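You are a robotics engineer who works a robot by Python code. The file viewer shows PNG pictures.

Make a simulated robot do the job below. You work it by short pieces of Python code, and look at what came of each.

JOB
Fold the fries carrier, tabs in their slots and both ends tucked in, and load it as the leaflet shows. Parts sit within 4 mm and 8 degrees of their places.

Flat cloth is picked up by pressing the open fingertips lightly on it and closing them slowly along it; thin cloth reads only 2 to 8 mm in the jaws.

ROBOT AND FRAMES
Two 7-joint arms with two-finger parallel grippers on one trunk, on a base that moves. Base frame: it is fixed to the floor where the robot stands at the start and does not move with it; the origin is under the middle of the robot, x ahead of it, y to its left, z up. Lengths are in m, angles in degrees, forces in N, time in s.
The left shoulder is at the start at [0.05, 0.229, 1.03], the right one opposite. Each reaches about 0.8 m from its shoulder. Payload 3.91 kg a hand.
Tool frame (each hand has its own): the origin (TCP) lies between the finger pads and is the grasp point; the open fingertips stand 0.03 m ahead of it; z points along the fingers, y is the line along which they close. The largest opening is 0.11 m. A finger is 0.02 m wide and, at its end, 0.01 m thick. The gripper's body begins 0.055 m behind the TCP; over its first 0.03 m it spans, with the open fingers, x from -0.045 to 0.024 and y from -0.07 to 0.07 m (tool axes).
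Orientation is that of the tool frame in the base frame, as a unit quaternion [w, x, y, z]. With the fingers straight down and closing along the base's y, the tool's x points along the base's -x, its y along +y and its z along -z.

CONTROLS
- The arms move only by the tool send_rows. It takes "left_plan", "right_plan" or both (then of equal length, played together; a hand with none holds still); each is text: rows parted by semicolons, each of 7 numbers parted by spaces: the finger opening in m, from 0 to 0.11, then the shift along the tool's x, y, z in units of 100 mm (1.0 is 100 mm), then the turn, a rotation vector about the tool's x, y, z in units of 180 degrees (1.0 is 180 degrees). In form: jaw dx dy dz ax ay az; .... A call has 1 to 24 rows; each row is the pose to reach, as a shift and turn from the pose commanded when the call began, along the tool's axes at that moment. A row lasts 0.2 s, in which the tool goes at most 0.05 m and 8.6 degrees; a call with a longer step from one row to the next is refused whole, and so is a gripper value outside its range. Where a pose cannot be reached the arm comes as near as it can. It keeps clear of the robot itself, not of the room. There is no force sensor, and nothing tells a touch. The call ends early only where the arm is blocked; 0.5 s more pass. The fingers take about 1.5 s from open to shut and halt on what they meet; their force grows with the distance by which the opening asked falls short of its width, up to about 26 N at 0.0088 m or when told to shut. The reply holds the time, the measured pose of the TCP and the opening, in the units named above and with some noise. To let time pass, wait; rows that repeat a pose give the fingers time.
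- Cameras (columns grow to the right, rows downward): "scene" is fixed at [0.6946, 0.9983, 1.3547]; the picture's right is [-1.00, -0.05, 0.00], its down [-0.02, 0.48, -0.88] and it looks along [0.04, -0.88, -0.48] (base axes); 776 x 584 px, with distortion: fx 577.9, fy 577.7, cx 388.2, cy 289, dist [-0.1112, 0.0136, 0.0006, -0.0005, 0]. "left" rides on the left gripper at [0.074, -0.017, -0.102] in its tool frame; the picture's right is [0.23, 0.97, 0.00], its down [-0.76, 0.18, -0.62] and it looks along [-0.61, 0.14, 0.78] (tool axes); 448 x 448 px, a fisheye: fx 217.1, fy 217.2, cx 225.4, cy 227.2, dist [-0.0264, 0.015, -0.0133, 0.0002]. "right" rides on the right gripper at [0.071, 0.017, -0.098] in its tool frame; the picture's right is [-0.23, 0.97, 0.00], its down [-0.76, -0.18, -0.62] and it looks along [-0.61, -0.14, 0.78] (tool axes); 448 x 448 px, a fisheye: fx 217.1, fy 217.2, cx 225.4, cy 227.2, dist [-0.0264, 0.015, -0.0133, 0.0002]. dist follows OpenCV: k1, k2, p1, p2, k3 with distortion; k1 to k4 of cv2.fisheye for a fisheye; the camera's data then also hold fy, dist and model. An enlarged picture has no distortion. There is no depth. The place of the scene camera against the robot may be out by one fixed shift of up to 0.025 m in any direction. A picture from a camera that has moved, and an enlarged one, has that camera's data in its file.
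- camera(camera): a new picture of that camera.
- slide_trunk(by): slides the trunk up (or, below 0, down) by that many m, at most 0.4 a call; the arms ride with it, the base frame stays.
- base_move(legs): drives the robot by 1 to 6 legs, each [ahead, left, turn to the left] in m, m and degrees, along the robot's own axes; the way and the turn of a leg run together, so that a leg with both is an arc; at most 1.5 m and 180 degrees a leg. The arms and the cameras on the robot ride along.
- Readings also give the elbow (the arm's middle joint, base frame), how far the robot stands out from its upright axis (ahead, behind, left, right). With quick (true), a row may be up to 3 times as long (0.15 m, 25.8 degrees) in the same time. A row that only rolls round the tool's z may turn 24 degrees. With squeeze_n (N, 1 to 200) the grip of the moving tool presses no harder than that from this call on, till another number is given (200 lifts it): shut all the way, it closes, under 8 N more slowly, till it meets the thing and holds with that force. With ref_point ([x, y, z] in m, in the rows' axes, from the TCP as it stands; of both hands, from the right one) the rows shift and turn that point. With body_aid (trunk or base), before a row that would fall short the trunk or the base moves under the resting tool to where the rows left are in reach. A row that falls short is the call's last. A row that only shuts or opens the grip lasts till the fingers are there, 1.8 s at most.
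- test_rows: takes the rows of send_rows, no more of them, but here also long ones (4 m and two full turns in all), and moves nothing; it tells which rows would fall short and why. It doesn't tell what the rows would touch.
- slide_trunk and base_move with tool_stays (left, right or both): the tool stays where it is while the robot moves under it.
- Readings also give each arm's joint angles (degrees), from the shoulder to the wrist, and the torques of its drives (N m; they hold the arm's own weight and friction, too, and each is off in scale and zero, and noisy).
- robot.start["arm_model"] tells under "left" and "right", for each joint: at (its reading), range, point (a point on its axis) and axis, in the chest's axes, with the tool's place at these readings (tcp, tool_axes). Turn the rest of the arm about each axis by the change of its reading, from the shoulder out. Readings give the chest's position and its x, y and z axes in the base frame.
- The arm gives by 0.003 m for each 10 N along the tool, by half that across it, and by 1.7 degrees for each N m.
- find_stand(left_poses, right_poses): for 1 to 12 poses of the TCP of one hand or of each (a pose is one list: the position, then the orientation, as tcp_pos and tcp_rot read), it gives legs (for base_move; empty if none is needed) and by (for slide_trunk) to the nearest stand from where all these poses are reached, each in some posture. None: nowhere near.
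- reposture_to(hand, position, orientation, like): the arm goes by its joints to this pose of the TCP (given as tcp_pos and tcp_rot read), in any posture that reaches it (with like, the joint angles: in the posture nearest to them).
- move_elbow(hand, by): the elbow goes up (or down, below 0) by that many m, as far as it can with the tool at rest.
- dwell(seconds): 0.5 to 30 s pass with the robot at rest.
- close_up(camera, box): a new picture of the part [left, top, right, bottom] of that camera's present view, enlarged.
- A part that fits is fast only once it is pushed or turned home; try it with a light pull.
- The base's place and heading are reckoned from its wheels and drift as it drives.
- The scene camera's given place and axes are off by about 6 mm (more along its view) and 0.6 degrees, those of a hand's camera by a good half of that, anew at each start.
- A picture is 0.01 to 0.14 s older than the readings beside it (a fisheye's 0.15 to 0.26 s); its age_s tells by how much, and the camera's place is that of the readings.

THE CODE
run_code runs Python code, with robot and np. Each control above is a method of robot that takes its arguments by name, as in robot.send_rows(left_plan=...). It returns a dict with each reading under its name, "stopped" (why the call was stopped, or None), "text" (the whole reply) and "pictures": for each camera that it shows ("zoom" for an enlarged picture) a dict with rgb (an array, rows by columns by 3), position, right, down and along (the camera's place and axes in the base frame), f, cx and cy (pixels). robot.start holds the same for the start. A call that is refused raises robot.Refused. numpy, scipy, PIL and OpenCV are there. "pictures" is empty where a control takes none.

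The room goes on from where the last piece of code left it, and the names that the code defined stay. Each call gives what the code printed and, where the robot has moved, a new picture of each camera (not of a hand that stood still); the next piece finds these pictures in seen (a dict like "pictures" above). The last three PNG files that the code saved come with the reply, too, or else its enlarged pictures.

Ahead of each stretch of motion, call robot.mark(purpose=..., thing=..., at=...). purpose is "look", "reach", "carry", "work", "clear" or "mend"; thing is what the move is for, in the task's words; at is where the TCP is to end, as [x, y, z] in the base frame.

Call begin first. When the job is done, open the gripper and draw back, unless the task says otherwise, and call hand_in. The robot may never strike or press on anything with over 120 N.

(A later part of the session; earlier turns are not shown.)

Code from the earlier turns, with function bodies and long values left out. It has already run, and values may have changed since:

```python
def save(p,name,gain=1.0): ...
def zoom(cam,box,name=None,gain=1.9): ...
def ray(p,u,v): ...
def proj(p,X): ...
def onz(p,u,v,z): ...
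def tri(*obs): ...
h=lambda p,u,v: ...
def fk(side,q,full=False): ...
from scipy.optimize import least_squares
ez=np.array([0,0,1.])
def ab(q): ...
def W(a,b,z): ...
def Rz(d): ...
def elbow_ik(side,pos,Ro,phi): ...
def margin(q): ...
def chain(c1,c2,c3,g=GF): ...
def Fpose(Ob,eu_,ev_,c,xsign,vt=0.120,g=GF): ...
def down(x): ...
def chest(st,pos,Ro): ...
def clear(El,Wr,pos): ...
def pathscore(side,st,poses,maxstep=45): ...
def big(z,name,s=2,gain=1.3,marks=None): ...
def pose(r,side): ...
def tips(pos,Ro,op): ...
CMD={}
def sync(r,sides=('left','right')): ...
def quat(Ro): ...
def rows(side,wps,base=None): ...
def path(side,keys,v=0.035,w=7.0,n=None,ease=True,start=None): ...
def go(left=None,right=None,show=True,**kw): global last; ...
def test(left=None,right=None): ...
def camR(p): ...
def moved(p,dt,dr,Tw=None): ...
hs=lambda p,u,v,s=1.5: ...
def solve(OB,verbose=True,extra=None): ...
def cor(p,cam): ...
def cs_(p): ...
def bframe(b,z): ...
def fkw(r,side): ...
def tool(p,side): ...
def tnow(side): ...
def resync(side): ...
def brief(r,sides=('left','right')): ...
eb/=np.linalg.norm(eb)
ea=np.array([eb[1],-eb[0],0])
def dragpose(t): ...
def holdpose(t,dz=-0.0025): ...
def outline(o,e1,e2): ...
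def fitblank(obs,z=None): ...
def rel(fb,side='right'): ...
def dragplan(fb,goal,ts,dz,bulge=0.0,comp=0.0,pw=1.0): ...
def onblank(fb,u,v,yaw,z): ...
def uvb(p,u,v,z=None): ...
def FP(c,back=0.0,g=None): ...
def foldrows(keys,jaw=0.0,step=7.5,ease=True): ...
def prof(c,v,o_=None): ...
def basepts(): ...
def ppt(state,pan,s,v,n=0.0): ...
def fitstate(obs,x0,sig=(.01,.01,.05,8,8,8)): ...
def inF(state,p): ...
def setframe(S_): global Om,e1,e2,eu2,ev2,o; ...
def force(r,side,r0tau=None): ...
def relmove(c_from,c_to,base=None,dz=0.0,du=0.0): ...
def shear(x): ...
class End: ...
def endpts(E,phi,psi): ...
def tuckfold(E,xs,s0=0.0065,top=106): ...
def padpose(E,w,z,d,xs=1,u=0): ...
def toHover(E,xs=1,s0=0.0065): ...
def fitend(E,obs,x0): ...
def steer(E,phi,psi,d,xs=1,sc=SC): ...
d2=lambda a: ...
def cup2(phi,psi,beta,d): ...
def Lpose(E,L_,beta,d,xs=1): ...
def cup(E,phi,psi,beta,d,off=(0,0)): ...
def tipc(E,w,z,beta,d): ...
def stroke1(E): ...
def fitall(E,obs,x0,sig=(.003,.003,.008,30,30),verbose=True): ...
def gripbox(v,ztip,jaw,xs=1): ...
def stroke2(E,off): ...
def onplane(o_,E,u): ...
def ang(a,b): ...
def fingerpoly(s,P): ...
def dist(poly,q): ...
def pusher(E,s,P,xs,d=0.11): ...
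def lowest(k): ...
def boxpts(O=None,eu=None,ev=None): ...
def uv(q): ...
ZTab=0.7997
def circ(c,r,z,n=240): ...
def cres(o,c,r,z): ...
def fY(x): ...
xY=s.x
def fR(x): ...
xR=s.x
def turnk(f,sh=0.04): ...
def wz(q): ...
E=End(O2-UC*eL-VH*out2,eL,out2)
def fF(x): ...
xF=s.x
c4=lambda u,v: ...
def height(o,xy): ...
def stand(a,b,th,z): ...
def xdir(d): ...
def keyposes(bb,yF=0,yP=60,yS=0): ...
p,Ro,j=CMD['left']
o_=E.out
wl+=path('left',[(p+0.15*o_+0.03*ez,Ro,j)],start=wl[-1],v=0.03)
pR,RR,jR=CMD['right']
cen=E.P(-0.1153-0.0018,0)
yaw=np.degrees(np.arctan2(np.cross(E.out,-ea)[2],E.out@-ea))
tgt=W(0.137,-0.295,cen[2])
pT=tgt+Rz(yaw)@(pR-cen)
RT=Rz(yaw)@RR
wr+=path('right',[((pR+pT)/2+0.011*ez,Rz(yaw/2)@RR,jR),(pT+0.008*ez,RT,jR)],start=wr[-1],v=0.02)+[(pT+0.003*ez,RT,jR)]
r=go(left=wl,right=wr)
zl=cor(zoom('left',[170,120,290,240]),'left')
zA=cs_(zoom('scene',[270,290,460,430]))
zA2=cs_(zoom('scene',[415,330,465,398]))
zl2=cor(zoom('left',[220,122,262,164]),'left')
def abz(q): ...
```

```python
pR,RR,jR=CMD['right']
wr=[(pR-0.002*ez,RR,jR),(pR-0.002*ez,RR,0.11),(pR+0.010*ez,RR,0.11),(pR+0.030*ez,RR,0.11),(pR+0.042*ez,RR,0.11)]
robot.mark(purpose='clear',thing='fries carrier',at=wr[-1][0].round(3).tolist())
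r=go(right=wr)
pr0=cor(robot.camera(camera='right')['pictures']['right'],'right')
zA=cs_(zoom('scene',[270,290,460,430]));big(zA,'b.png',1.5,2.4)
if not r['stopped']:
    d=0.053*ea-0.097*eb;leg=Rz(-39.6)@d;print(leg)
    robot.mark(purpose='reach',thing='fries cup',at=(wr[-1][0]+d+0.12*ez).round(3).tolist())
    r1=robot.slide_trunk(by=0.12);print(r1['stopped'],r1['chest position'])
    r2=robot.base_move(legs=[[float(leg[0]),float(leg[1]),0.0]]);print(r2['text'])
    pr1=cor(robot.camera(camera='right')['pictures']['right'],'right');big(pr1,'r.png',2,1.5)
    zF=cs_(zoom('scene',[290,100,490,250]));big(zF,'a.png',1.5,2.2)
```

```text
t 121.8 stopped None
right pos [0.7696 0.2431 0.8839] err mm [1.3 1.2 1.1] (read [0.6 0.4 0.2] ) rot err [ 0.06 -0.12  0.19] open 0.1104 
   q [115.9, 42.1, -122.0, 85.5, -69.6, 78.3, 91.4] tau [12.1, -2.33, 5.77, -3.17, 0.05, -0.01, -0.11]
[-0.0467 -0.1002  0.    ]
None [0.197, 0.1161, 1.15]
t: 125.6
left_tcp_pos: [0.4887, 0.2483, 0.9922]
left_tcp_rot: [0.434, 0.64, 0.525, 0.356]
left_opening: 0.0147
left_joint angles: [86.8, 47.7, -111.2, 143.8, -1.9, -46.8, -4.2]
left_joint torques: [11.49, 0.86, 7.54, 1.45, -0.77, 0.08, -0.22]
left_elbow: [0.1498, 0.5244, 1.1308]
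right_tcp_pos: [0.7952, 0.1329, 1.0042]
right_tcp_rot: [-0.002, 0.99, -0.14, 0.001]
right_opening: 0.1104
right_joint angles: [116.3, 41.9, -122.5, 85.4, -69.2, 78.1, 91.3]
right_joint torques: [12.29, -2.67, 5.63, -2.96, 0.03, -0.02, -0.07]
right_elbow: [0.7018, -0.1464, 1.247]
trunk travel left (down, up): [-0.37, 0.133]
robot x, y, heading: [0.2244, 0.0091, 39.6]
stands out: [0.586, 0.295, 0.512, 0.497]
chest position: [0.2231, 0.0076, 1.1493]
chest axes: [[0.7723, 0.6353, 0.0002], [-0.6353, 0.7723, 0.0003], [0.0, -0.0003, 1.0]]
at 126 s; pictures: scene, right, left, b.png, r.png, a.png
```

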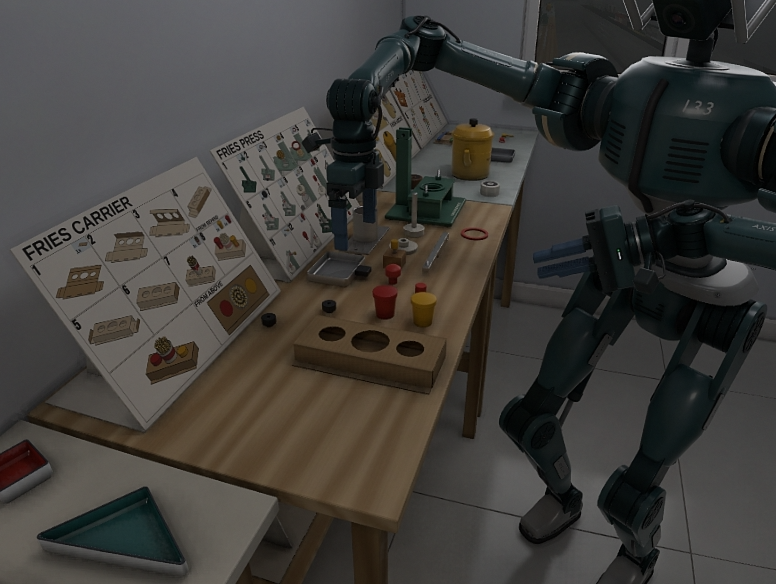

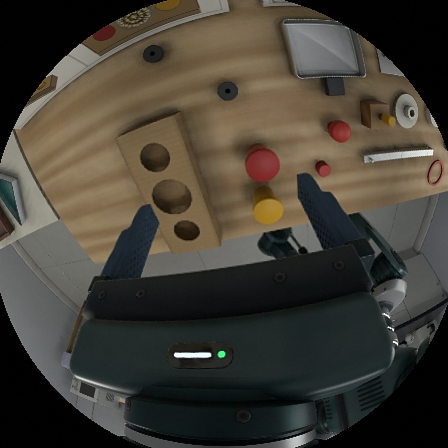

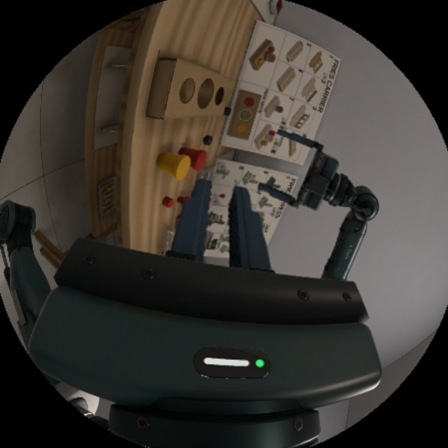

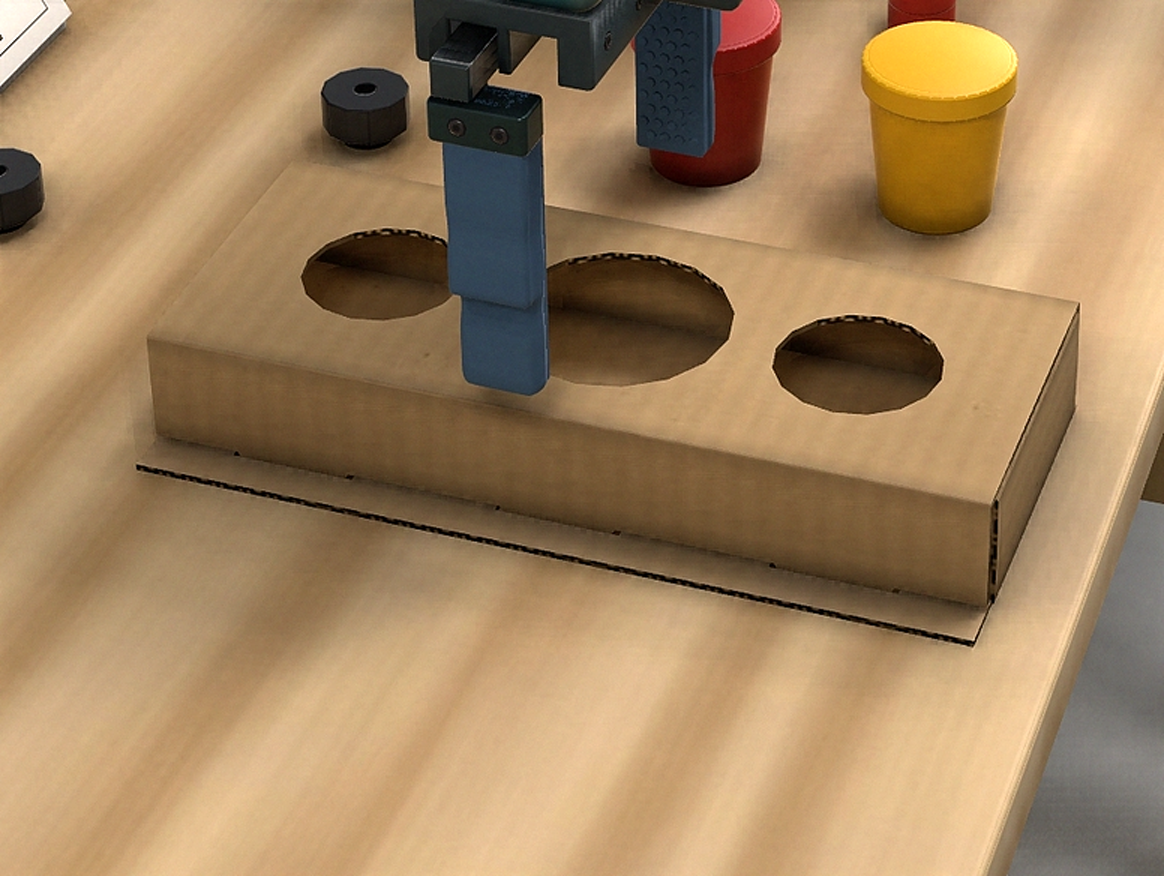

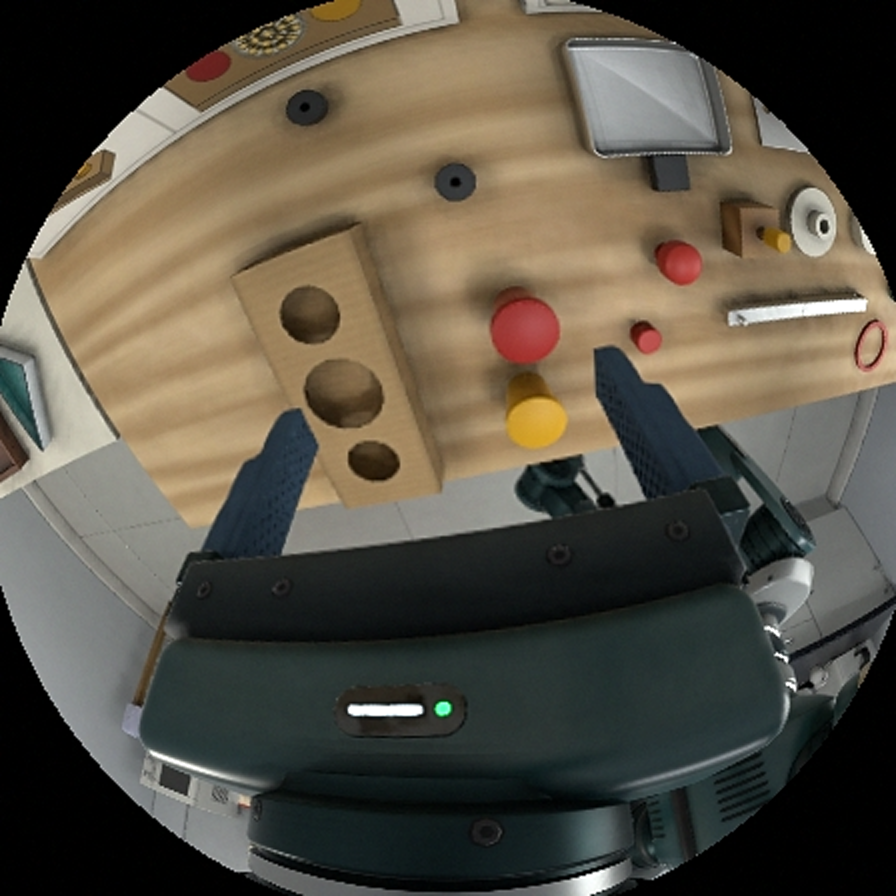

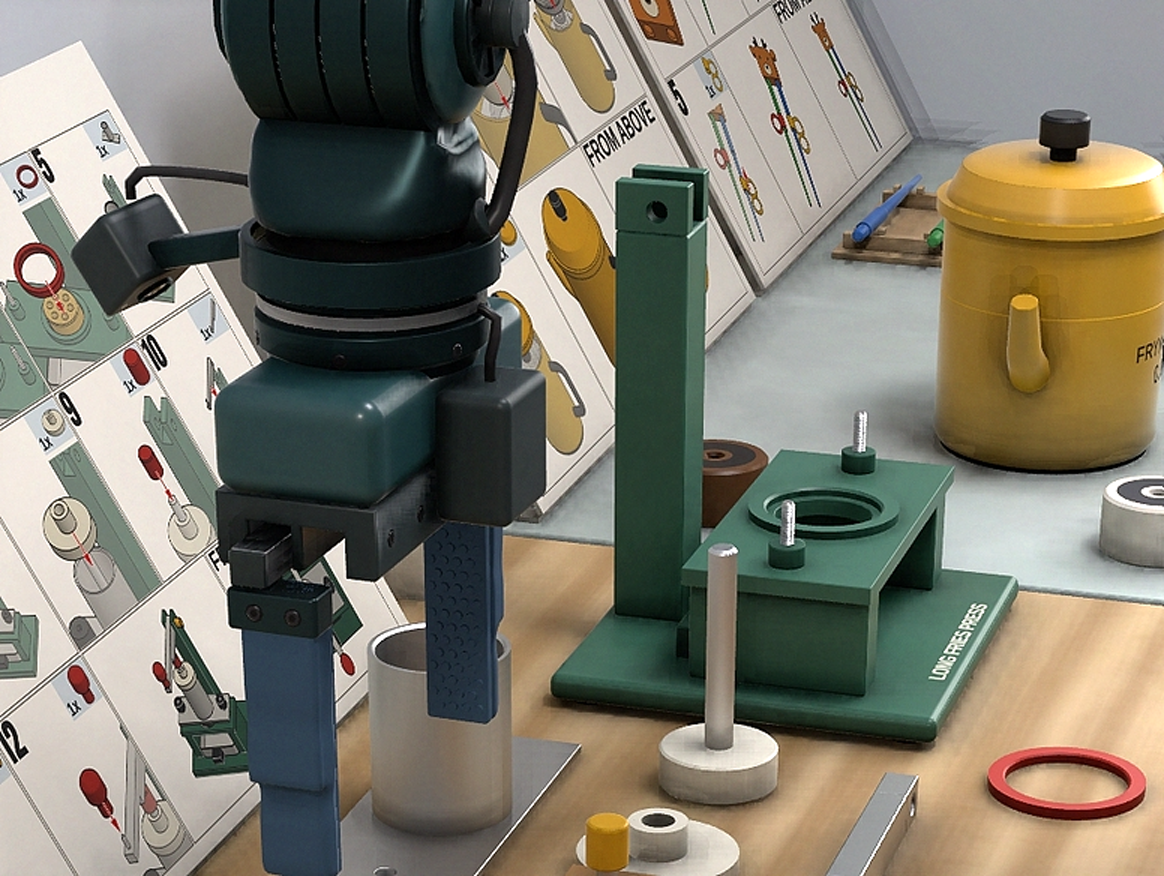

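```python
resync('right');resync('left')
CMD['right'][2]=0.11
zr=cor(zoom('right',[110,105,290,285]),'right')
zl=cor(zoom('left',[135,45,275,185]),'left')
ZH=ZTab+0.0362
holesS={'far':[(301,276),(385,229),(382,320),(335,237),(330,311),(440,305)],'mid':[(734,316),(630,252),(625,386),(700,270),(700,362),(560,377)],'near':[(773,362),(943,368),(862,315),(858,414),(800,326),(915,400)]}
HS={}
for k,v in holesS.items():
    P_=np.array([onz(*hs(zA,*p),ZH)[:2] for p in v]);s=least_squares(lambda x:np.linalg.norm(P_-x[:2],axis=1)-x[2],np.r_[P_.mean(0),0.025]);HS[k]=s.x;print(k,ab(np.r_[s.x[:2],0]),s.x*1000,(s.fun*1000).round(1))
mk=np.vstack([circ(x,x[2],ZH,12) for x in HS.values()]+[circ(c,xY[2],ZTab+xY[3],12) for c in(xY,xR)])
big(zr,'r.png',2,1.5,mk);big(zl,'l.png',2,1.8,mk)
```

```text
far [ 0.2019 -0.2953] [827.19   227.7332  22.4509] [-0.3 -0.5  0.2  0.7 -0.2  0.1]
mid [ 0.1354 -0.2947] [762.7846 244.466   31.2935] [ 0.  -0.   0.7  0.1 -0.5 -0.3]
near [ 0.0686 -0.2935] [698.2749 261.8611  22.149 ] [-0.3  0.1  0.   0.4  0.2 -0.4]
at 126 s; pictures: r.png, l.png
```

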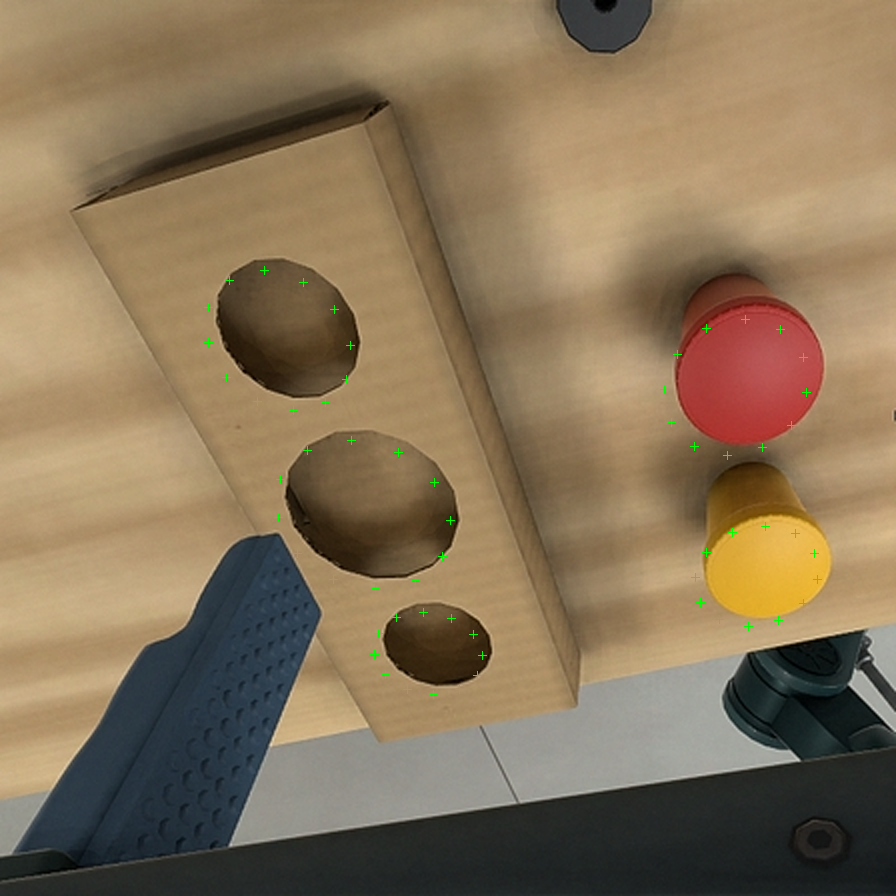

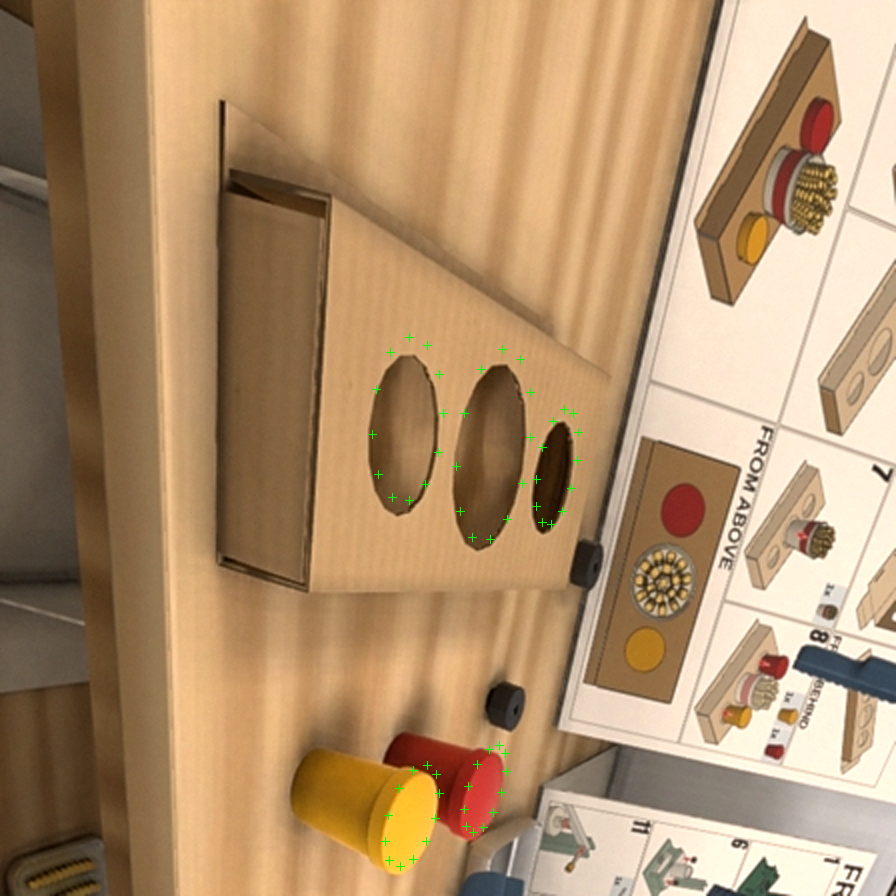

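```python
OBS={'far':([(217,312),(272,259),(359,345),(305,397)],[(565,422),(532,490),(543,533),(572,465)]),
'mid':([(286,498),(355,431),(458,515),(390,577)],[(502,365),(453,470),(480,549),(525,440)]),
'near':([(384,640),(430,603),(491,650),(445,685)],[(408,354),(369,440),(400,515),(437,430)]),
'red':([(677,372),(823,368),(748,443),(750,305)],[(493,753),(503,780),(472,840),(461,805)]),
'yel':([(705,565),(831,560),(765,617),(770,515)],[(425,768),(437,800),(400,873),(382,835)])}
OLD={**{k:(v[:2],v[2],ZH) for k,v in HS.items()},'red':(xR[:2],xY[2],ZTab+xY[3]),'yel':(xY[:2],xY[2],ZTab+xY[3])}
for k,(a,b) in OBS.items():
    c,rr_,z_=OLD[k];out=[]
    for obs,free in (([h(zr,*p) for p in a],0),([h(zl,*p) for p in b],0),([h(zr,*p) for p in a]+[h(zl,*p) for p in b],1)):
        s=least_squares(lambda x:[cres(o,c+x[:2]/1000,rr_,z_+free*x[2]/1000) for o in obs]+[x[2]*0.01],[0.1,0.1,0.1],diff_step=0.05);d=np.r_[s.x[:2],0]
        out.append(np.round([d@ea,d@eb,s.x[2]],1))
    print(k,out)
for i in range(4): print(np.round((tnow('right')[0]-CMD['right'][0])*1000,1),np.round((tnow('left')[0]-CMD['left'][0])*1000,1))
```

```text
far [array([ 2.6, -4.8, -0. ]), array([-3.8, -4.3,  0. ]), array([ 2.2, -4.2, -2.4])]
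mid [array([ 2.8, -4.8,  0. ]), array([-2.3, -4.4,  0. ]), array([ 2. , -4.3, -2.2])]
near [array([ 3.4, -5.5, -0. ]), array([-1.4, -4.4, -0. ]), array([ 1.9, -4.6, -2.1])]
red [array([ 3.1, -4.8,  0. ]), array([-2.7, -3.7,  0. ]), array([ 2.2, -5.2, -1.9])]
yel [array([ 3.3, -4.7,  0. ]), array([-1.7, -1.9,  0. ]), array([ 2.1, -4.2, -1.8])]
[0. 0. 0.] [0. 0. 0.]
[0. 0. 0.] [0. 0. 0.]
[0. 0. 0.] [0. 0. 0.]
[0. 0. 0.] [0. 0. 0.]
at 126 s; pictures: none, as the robot has not moved
```

```python
SH=0.0023*ea-0.0045*eb
Wn=lambda a,b,z:W(a,b,ZTab+z)+SH
RD=down(ea)
kpre=(Wn(0.400,-1.001,0.180),RD,0.10)
wr=path('right',[(Wn(0.315,-0.70,0.21),RD,0.105),kpre],v=0.042)
print(len(wr),test(right=wr+[(Wn(0.403,-1.001,0.13),RD,0.1),(Wn(0.403,-1.001,0.09),RD,0.1)]))
robot.mark(purpose='reach',thing='fries cup',at=Wn(0.403,-1.001,0.093).round(3).tolist())
r=go(right=wr)
print('elbow',abz(np.array(r['right_elbow'])),r['chest position'])
pr=cor(robot.camera(camera='right')['pictures']['right'],'right');big(pr,'r.png',2,1.5)
zr=cor(zoom('right',[140,80,300,240]),'right');big(zr,'a.png',2,1.5,np.vstack([circ(xF[:2]+SH[:2],xF[2],ZTab+xF[3],16),circ(xF[:2]+SH[:2],xF[4],ZTab,16)]))
zF=cs_(zoom('scene',[290,60,490,240]));big(zF,'b.png',1.5,2.2)
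```

```text
17 every row is in reach
t 129.5 stopped None
right pos [ 0.8503 -0.5101  0.982 ] err mm [ 0.7 -0.3  2.3] (read [0.  0.  1.7] ) rot err [ 0.16 -0.01  0.15] open 0.1008 
   q [120.5, 101.9, -99.4, 45.5, -108.8, 100.3, -4.3] tau [-0.04, -8.98, 4.03, 1.08, -0.05, -0.16, -0.03]
elbow [ 0.1091 -0.9652  0.3232] [0.2228, 0.0078, 1.1505]
at 129 s; pictures: scene, right, r.png, a.png, b.png
```

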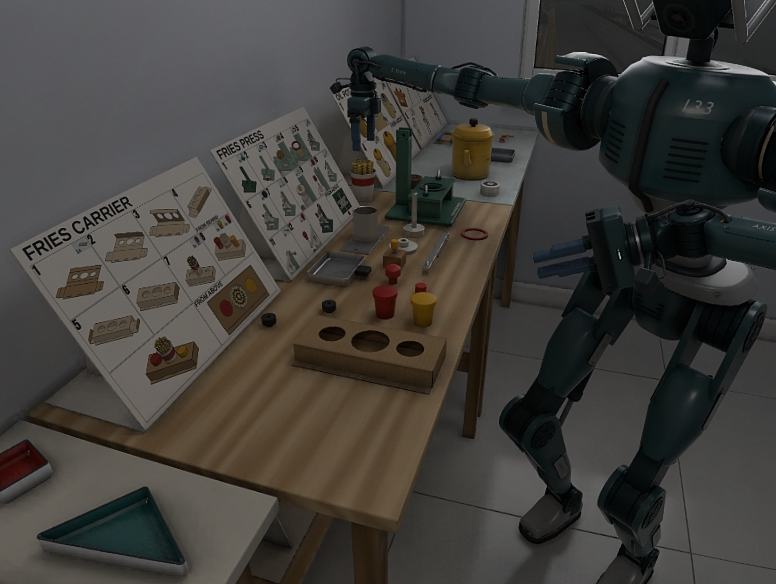

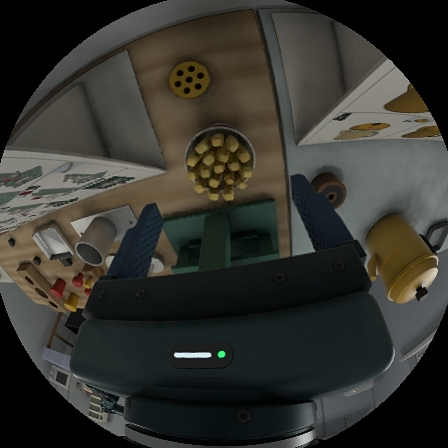

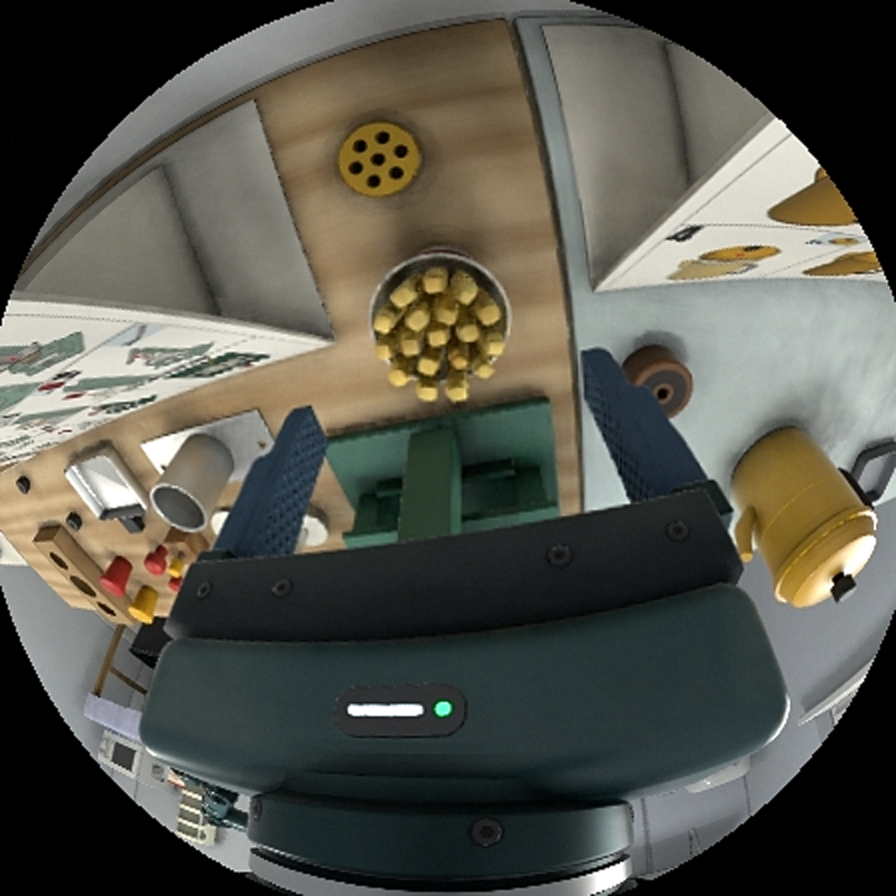

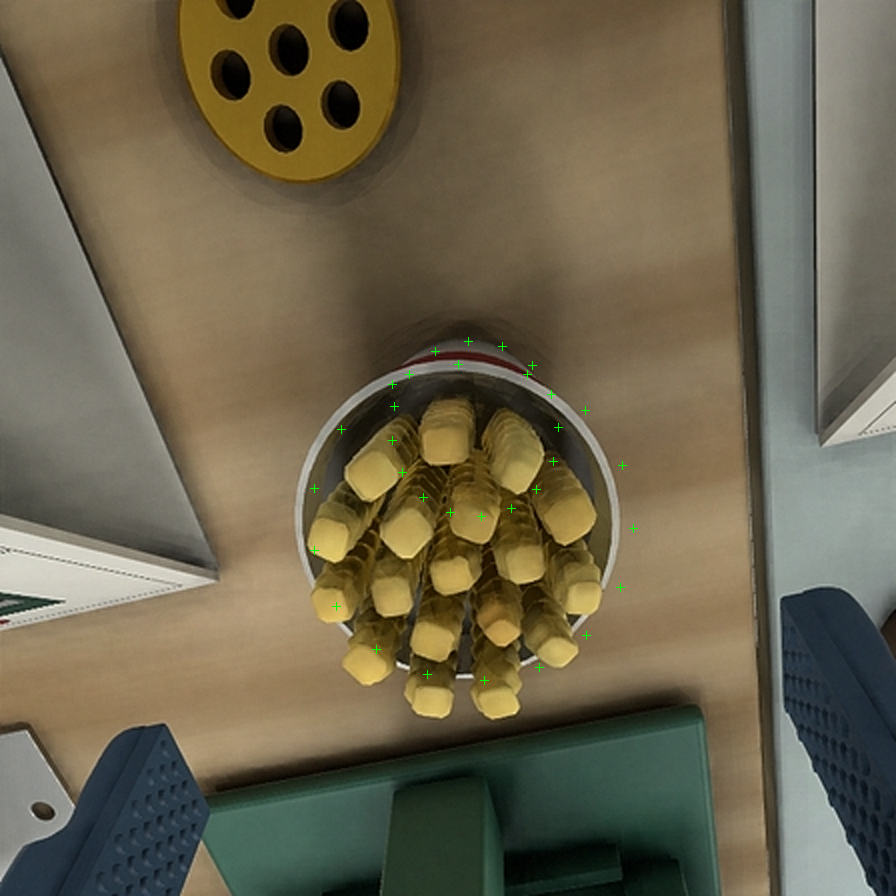

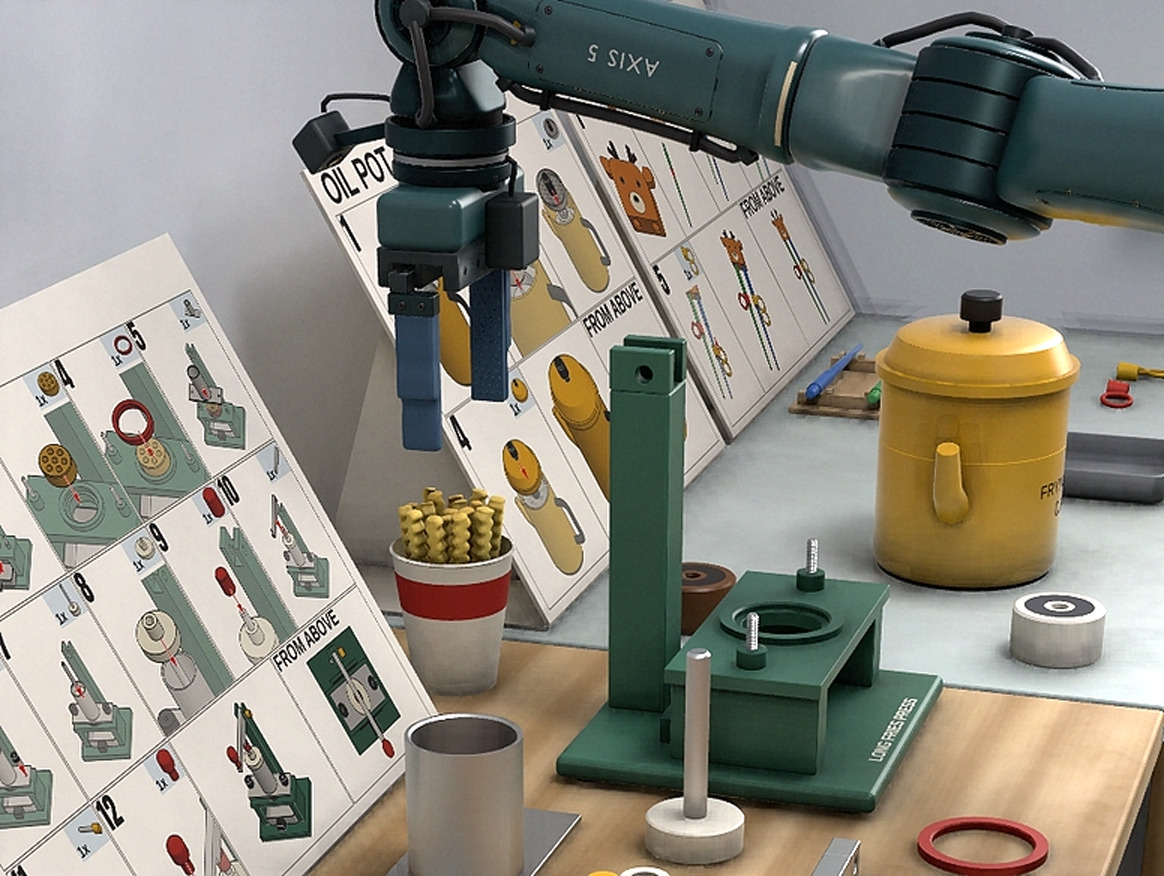

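```python
obs=[h(zr,*p) for p in[(295,515),(620,520),(458,361),(460,679)]]
s=least_squares(lambda x:[cres(o,x[:2],xF[2],ZTab+xF[3]) for o in obs],xF[:2]+SH[:2],x_scale=0.001,diff_step=1e-4);print(s.fun.round(1),ab(np.r_[s.x,0]))
s2=least_squares(lambda x:[cres(o,x[:2],xF[2],ZTab+x[2]) for o in obs],np.r_[xF[:2]+SH[:2],xF[3]],x_scale=0.001,diff_step=1e-4);print(s2.fun.round(1),ab(np.r_[s2.x[:2],0]),s2.x[2])
cF=np.r_[s.x,0]
col=onz(*hs(zF,640,712),ZTab+0.012);print('column',ab(col),height(hs(zF,640,349),col))
print('leaflet edge',ab(onz(*h(zr,218,577),ZTab+0.003)))
def gap(r):
    el=np.array(r['right_elbow']);p,Ro=pose(r,'right');w_=p-0.19*Ro[:,2];f=(0.27-ab(el)[0])/(ab(w_)[0]-ab(el)[0]);q=el+f*(w_-el);return abz(q),abz(el)
print(gap(r))
GZ=0.095
ez_off=-0.0015   # hand reads this much above its command
k1=(cF+(ZTab+0.135)*ez,RD,0.098);k2=(cF+(ZTab+GZ+ez_off)*ez,RD,0.098)
robot.mark(purpose='reach',thing='fries cup',at=k2[0].round(3).tolist())
r=go(right=path('right',[k1],v=0.02))
print(gap(r))
zF2=cs_(zoom('scene',[290,60,490,240]));big(zF2,'b.png',1.5,2.2)
pr=cor(robot.camera(camera='right')['pictures']['right'],'right');big(pr,'r.png',2,1.5,circ(cF,xF[2],ZTab+xF[3],16))
```

```text
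[ 0.2  0.2 -0.   0.1] [ 0.4064 -1.0021]
[ 0.1  0.1 -0.1 -0.1] [ 0.4066 -1.0022] 0.08178559184903683
column [ 0.2762 -0.9544] 0.21300889553961266
leaflet edge [ 0.3813 -0.9159]
(array([ 0.27  , -0.9876,  0.3497]), array([ 0.1091, -0.9652,  0.3232]))
t 130.6 stopped None
right pos [ 0.855  -0.5068  0.9345] err mm [ 0.6  0.7 -0.2] (read [-0.3 -0.2 -1.1] ) rot err [-0.02  0.13  0.08] open 0.0988 
   q [119.4, 101.7, -111.5, 43.8, -99.4, 91.2, -3.6] tau [0.71, -9.21, 4.62, -0.01, -0.04, -0.05, -0.09]
(array([ 0.27  , -0.9845,  0.3243]), array([ 0.1066, -0.9627,  0.3248]))
at 131 s; pictures: scene, right, b.png, r.png
```

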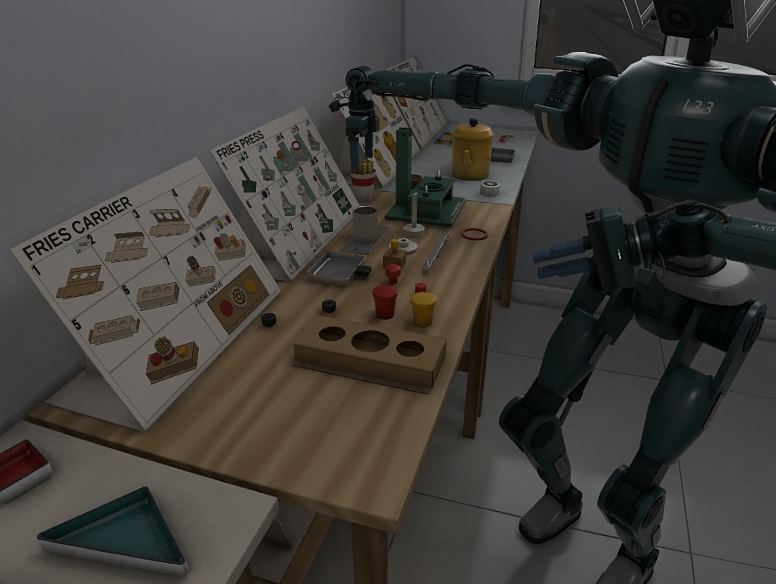

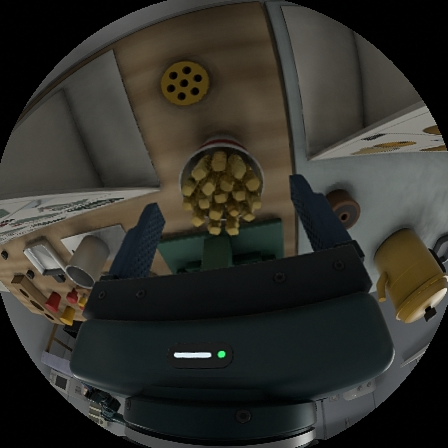

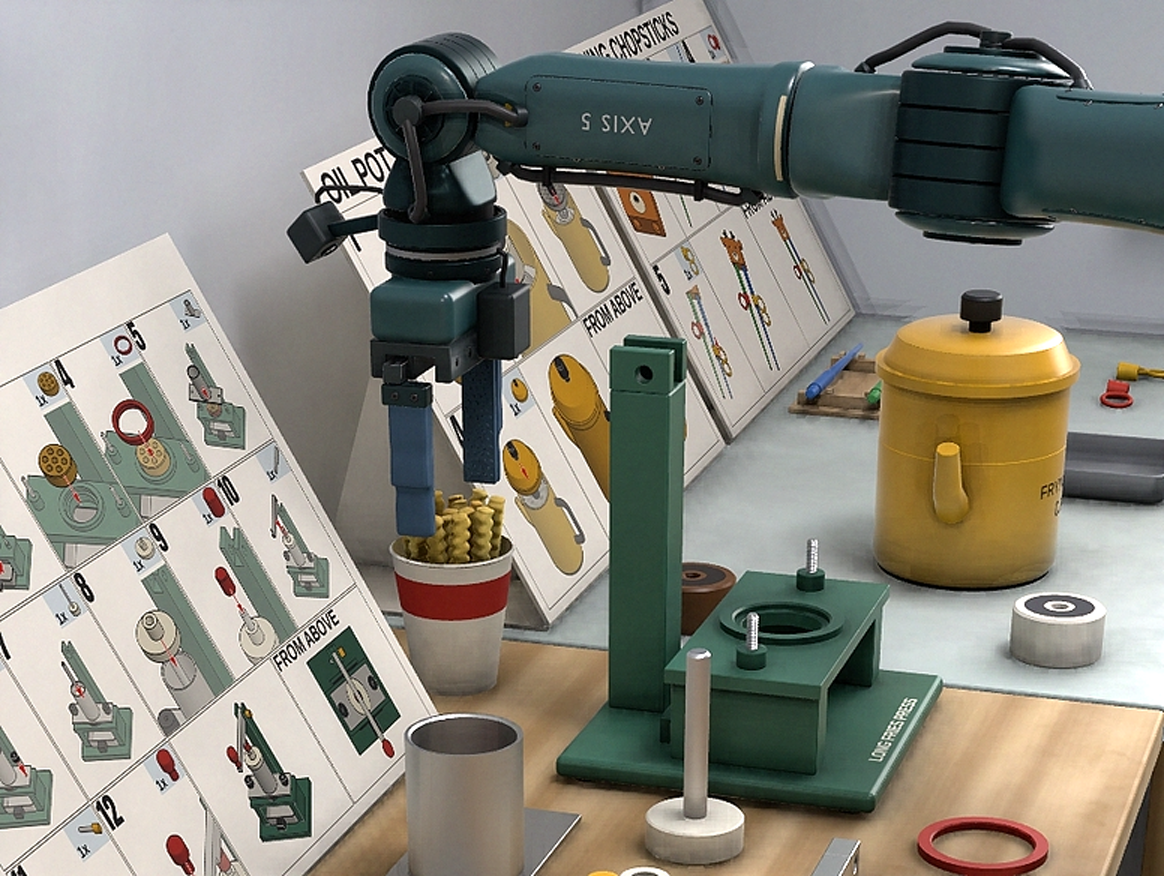

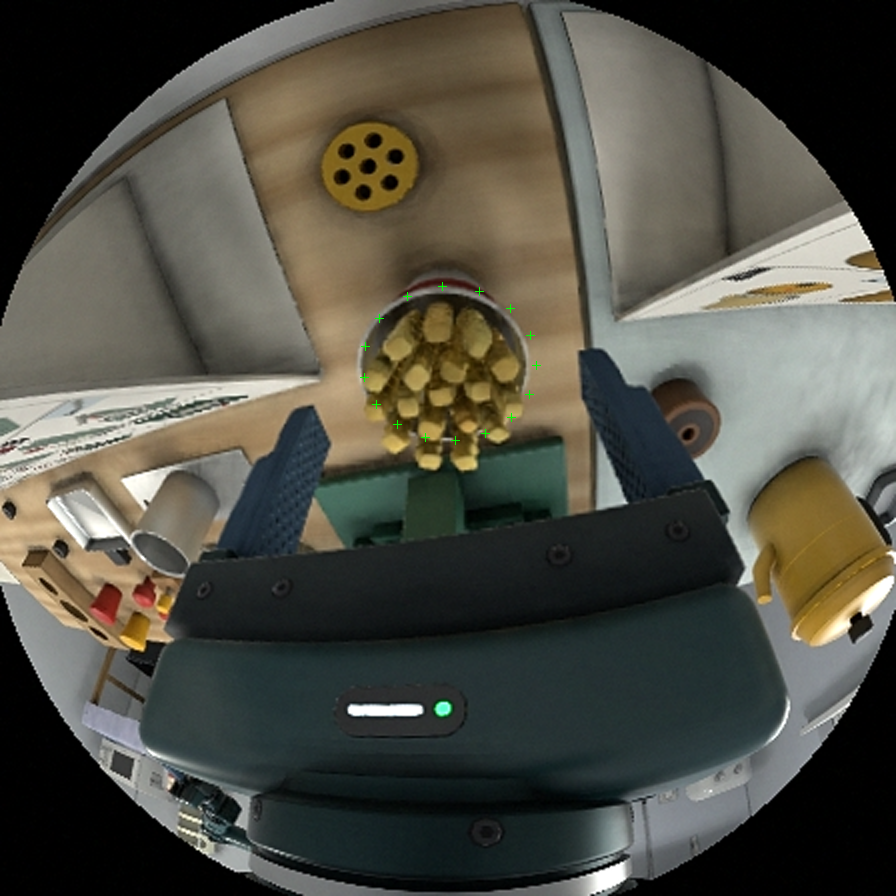

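```python
cF=cF+0.0012*eb
GZ=0.091
HN={k:np.r_[v[:2],0]+SH for k,v in HS.items()}
k2=(cF+(ZTab+GZ)*ez,RD,0.098)
wd=path('right',[k2],v=0.02)+[(k2[0],RD,0.05)]
J=0.05
kp=(HN['mid']+(ZTab+GZ+0.052)*ez,RD,J)
keys=[(cF+(ZTab+GZ+0.03)*ez,RD,J),(cF-0.006*ea+0.006*eb+(ZTab+GZ+0.085)*ez,RD,J),(Wn(0.383,-0.94,GZ+0.122),RD,J),(Wn(0.355,-0.84,GZ+0.13),RD,J),(Wn(0.255,-0.58,GZ+0.125),RD,J),(Wn(0.165,-0.37,GZ+0.10),RD,J),(Wn(0.138,-0.305,GZ+0.075),RD,J),kp]
wc=[(k2[0]+0.004*ez,RD,J)]+path('right',keys,start=(k2[0]+0.004*ez,RD,J),v=0.04)
print(len(wc),test(right=wd+wc[1::2]))
r=go(right=wd,squeeze_n=10)
print(gap(r))
prg=cor(robot.camera(camera='right')['pictures']['right'],'right');big(prg,'g.png',2,1.5)
if not r['stopped'] and 0.066<r['right_opening']<0.076:
    robot.mark(purpose='carry',thing='fries cup, into the middle hole',at=(HN['mid']+(ZTab+GZ+0.002)*ez).round(3).tolist())
    r=go(right=wc)
    mk=np.vstack([circ(HN['mid'],HS['mid'][2],ZH-0.002,12),circ(HN['mid'],xF[4],ZTab+0.050,12)])
    zl=cor(zoom('left',[150,45,290,185]),'left');big(zl,'l.png',2,1.8,mk)
    zA=cs_(zoom('scene',[280,240,460,400]));big(zA,'b.png',1.5,2.2,mk-SH+0.002*ez)
```

```text
24 every row is in reach
t 133.5 stopped None
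right pos [ 0.8546 -0.5066  0.8897] err mm [ 0.  -0.2 -1. ] (read [-1.1 -0.  -2.7] ) rot err [0.08 0.14 0.12] open 0.0704 
   q [118.5, 101.1, -122.3, 42.2, -90.4, 83.5, -4.0] tau [0.24, -8.51, 4.21, -0.75, 0.03, -0.07, -0.03]
(array([ 0.27  , -0.9831,  0.2948]), array([ 0.1098, -0.9615,  0.3143]))
t 138.7 stopped None
right pos [0.7658 0.24   0.9414] err mm [ 1.8  0.5 -1.3] (read [ 1.5 -0.3 -0.7] ) rot err [-0.04  0.12  0.11] open 0.0701 
   q [97.1, 26.4, -105.7, 70.6, -79.5, 80.4, 95.7] tau [14.93, 0.13, 5.91, -1.83, -0.02, -0.07, -0.04]
at 139 s; pictures: scene, right, g.png, l.png, b.png
```

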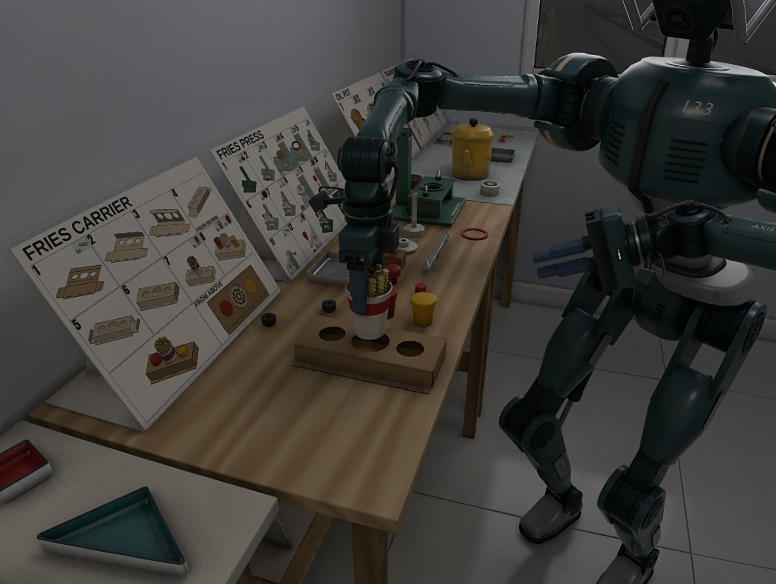

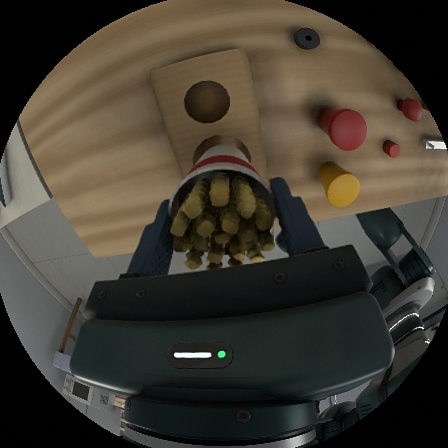

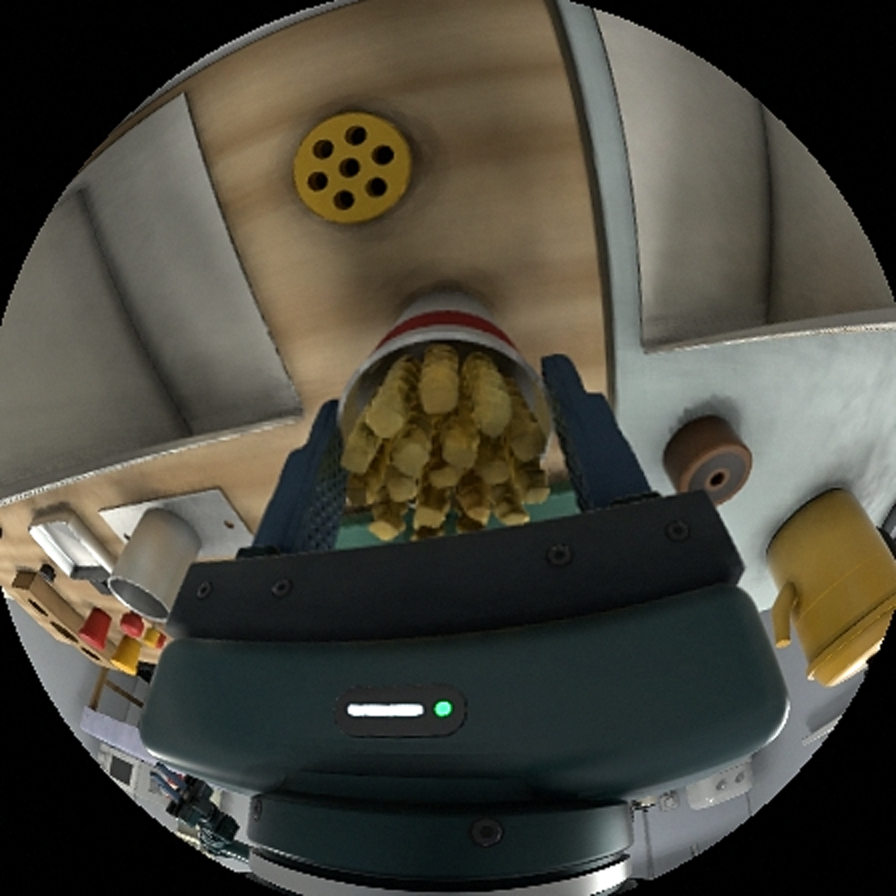

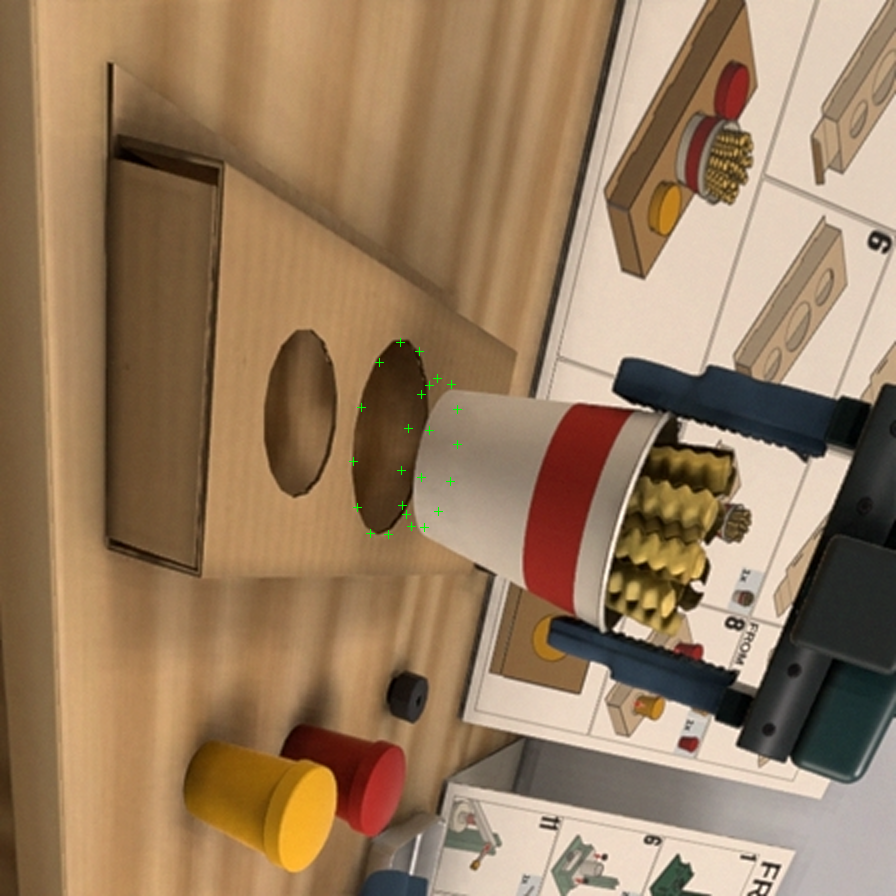

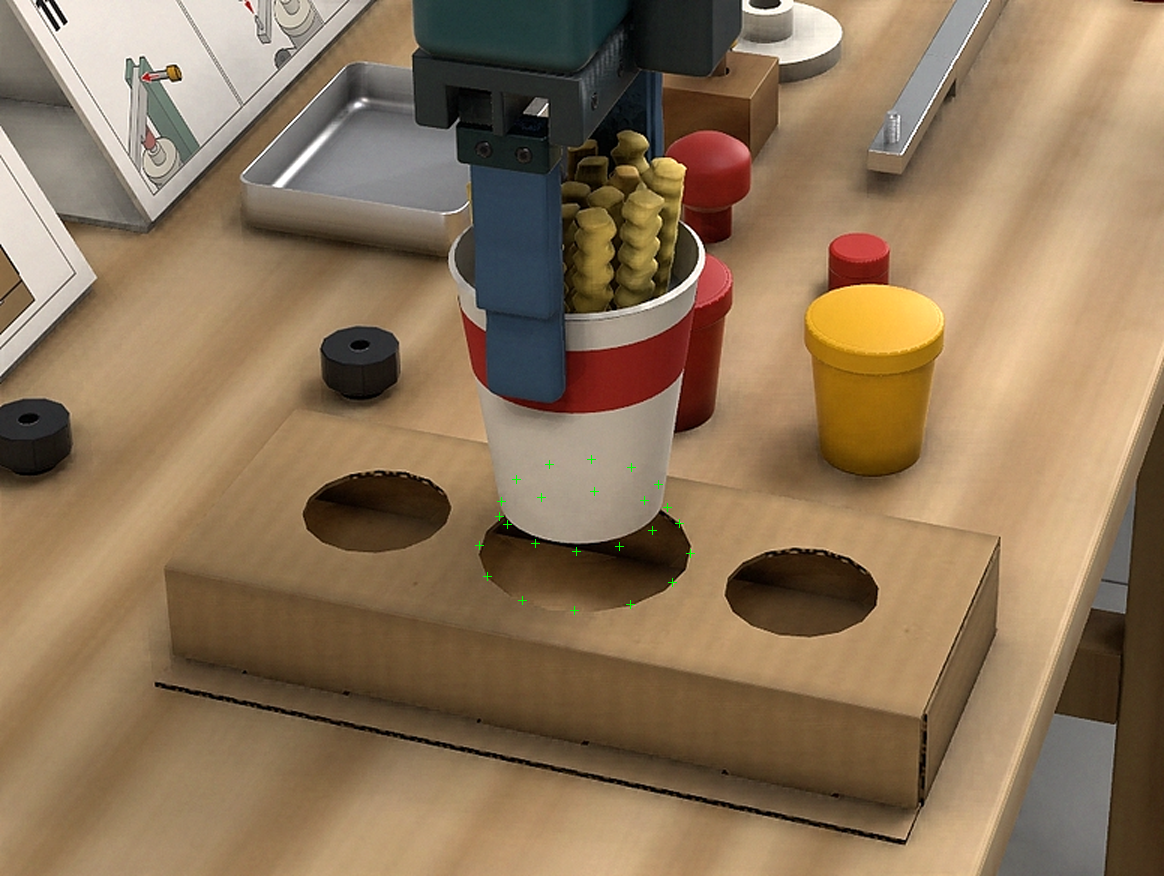

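```python
def shifted(p,d): q=dict(p);q['position']=p['position']+d;return q
zAs=shifted(zA,SH-0.002*ez)
def fitc(obs,r_,x0):
    s=least_squares(lambda x:[cres(o,x0[:2]+x[:2]/1000,r_,x0[2]+x[2]/1000) for o in obs],[.1,.1,.1],diff_step=0.05);return x0+s.x/1000,s.fun.round(1)
b,e=fitc([hs(zAs,*p) for p in[(500,498),(666,503),(582,543),(530,532),(640,530)]]+[h(zl,*p) for p in[(446,391),(428,532),(415,475),(423,425)]],xF[4],HN['mid']+(ZTab+0.052)*ez);print('foot',abz(b),e)
hh,e=fitc([hs(zAs,*p) for p in[(479,555),(691,551),(580,611),(520,600)]]+[h(zl,*p) for p in[(403,339),(378,533),(353,460),(365,390)]],HS['mid'][2],HN['mid']+ZH*ez);print('hole',abz(hh),e)
rm,e=fitc([hs(zAs,*p) for p in[(448,258),(706,262),(600,319),(670,298)]]+[h(zl,*p) for p in[(674,413),(607,630),(603,580)]],xF[2],HN['mid']+(ZTab+0.133)*ez);print('rim',abz(rm),e)
print('cmd',abz(CMD['right'][0]))
```

```text
foot [ 0.1378 -0.2989  0.0551] [-0.   0.9  1.9  1.3  1.8 -2.8  0.1 -0.9 -0.2]
hole [ 0.1372 -0.2984  0.0344] [-0.  -0.  -0.2 -0.  -0.4 -0.6  0.1  0.1]
rim [ 0.1377 -0.2993  0.1347] [ 0.6  0.1  1.7  0.8 -0.8  1.2 -1.7]
cmd [ 0.1377 -0.2992  0.143 ]
at 139 s; pictures: none, as the robot has not moved
```

```python
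pP=HN['mid']-0.0004*ea+0.0004*eb
wd=[(pP+(ZTab+z_)*ez,RD,J) for z_ in(0.137,0.126,0.114,0.103,0.096,0.0925)]
robot.mark(purpose='carry',thing='fries cup, into the middle hole',at=wd[-1][0].round(3).tolist())
r=go(right=wd)
zl=cor(zoom('left',[150,45,290,185]),'left');big(zl,'l.png',2,1.8)
zA=cs_(zoom('scene',[280,240,460,400]));big(zA,'b.png',1.5,2.2)
```

```text
t 140.3 stopped None
right pos [0.7638 0.2406 0.8934] err mm [0.1 0.5 1.2] (read [-0.6 -0.6  0. ] ) rot err [-0.03  0.13  0.25] open 0.0701 
   q [92.3, 25.6, -107.1, 69.4, -82.0, 75.6, 95.8] tau [14.41, -0.19, 5.82, -2.0, -0.01, -0.05, -0.12]
at 140 s; pictures: scene, right, l.png, b.png
```

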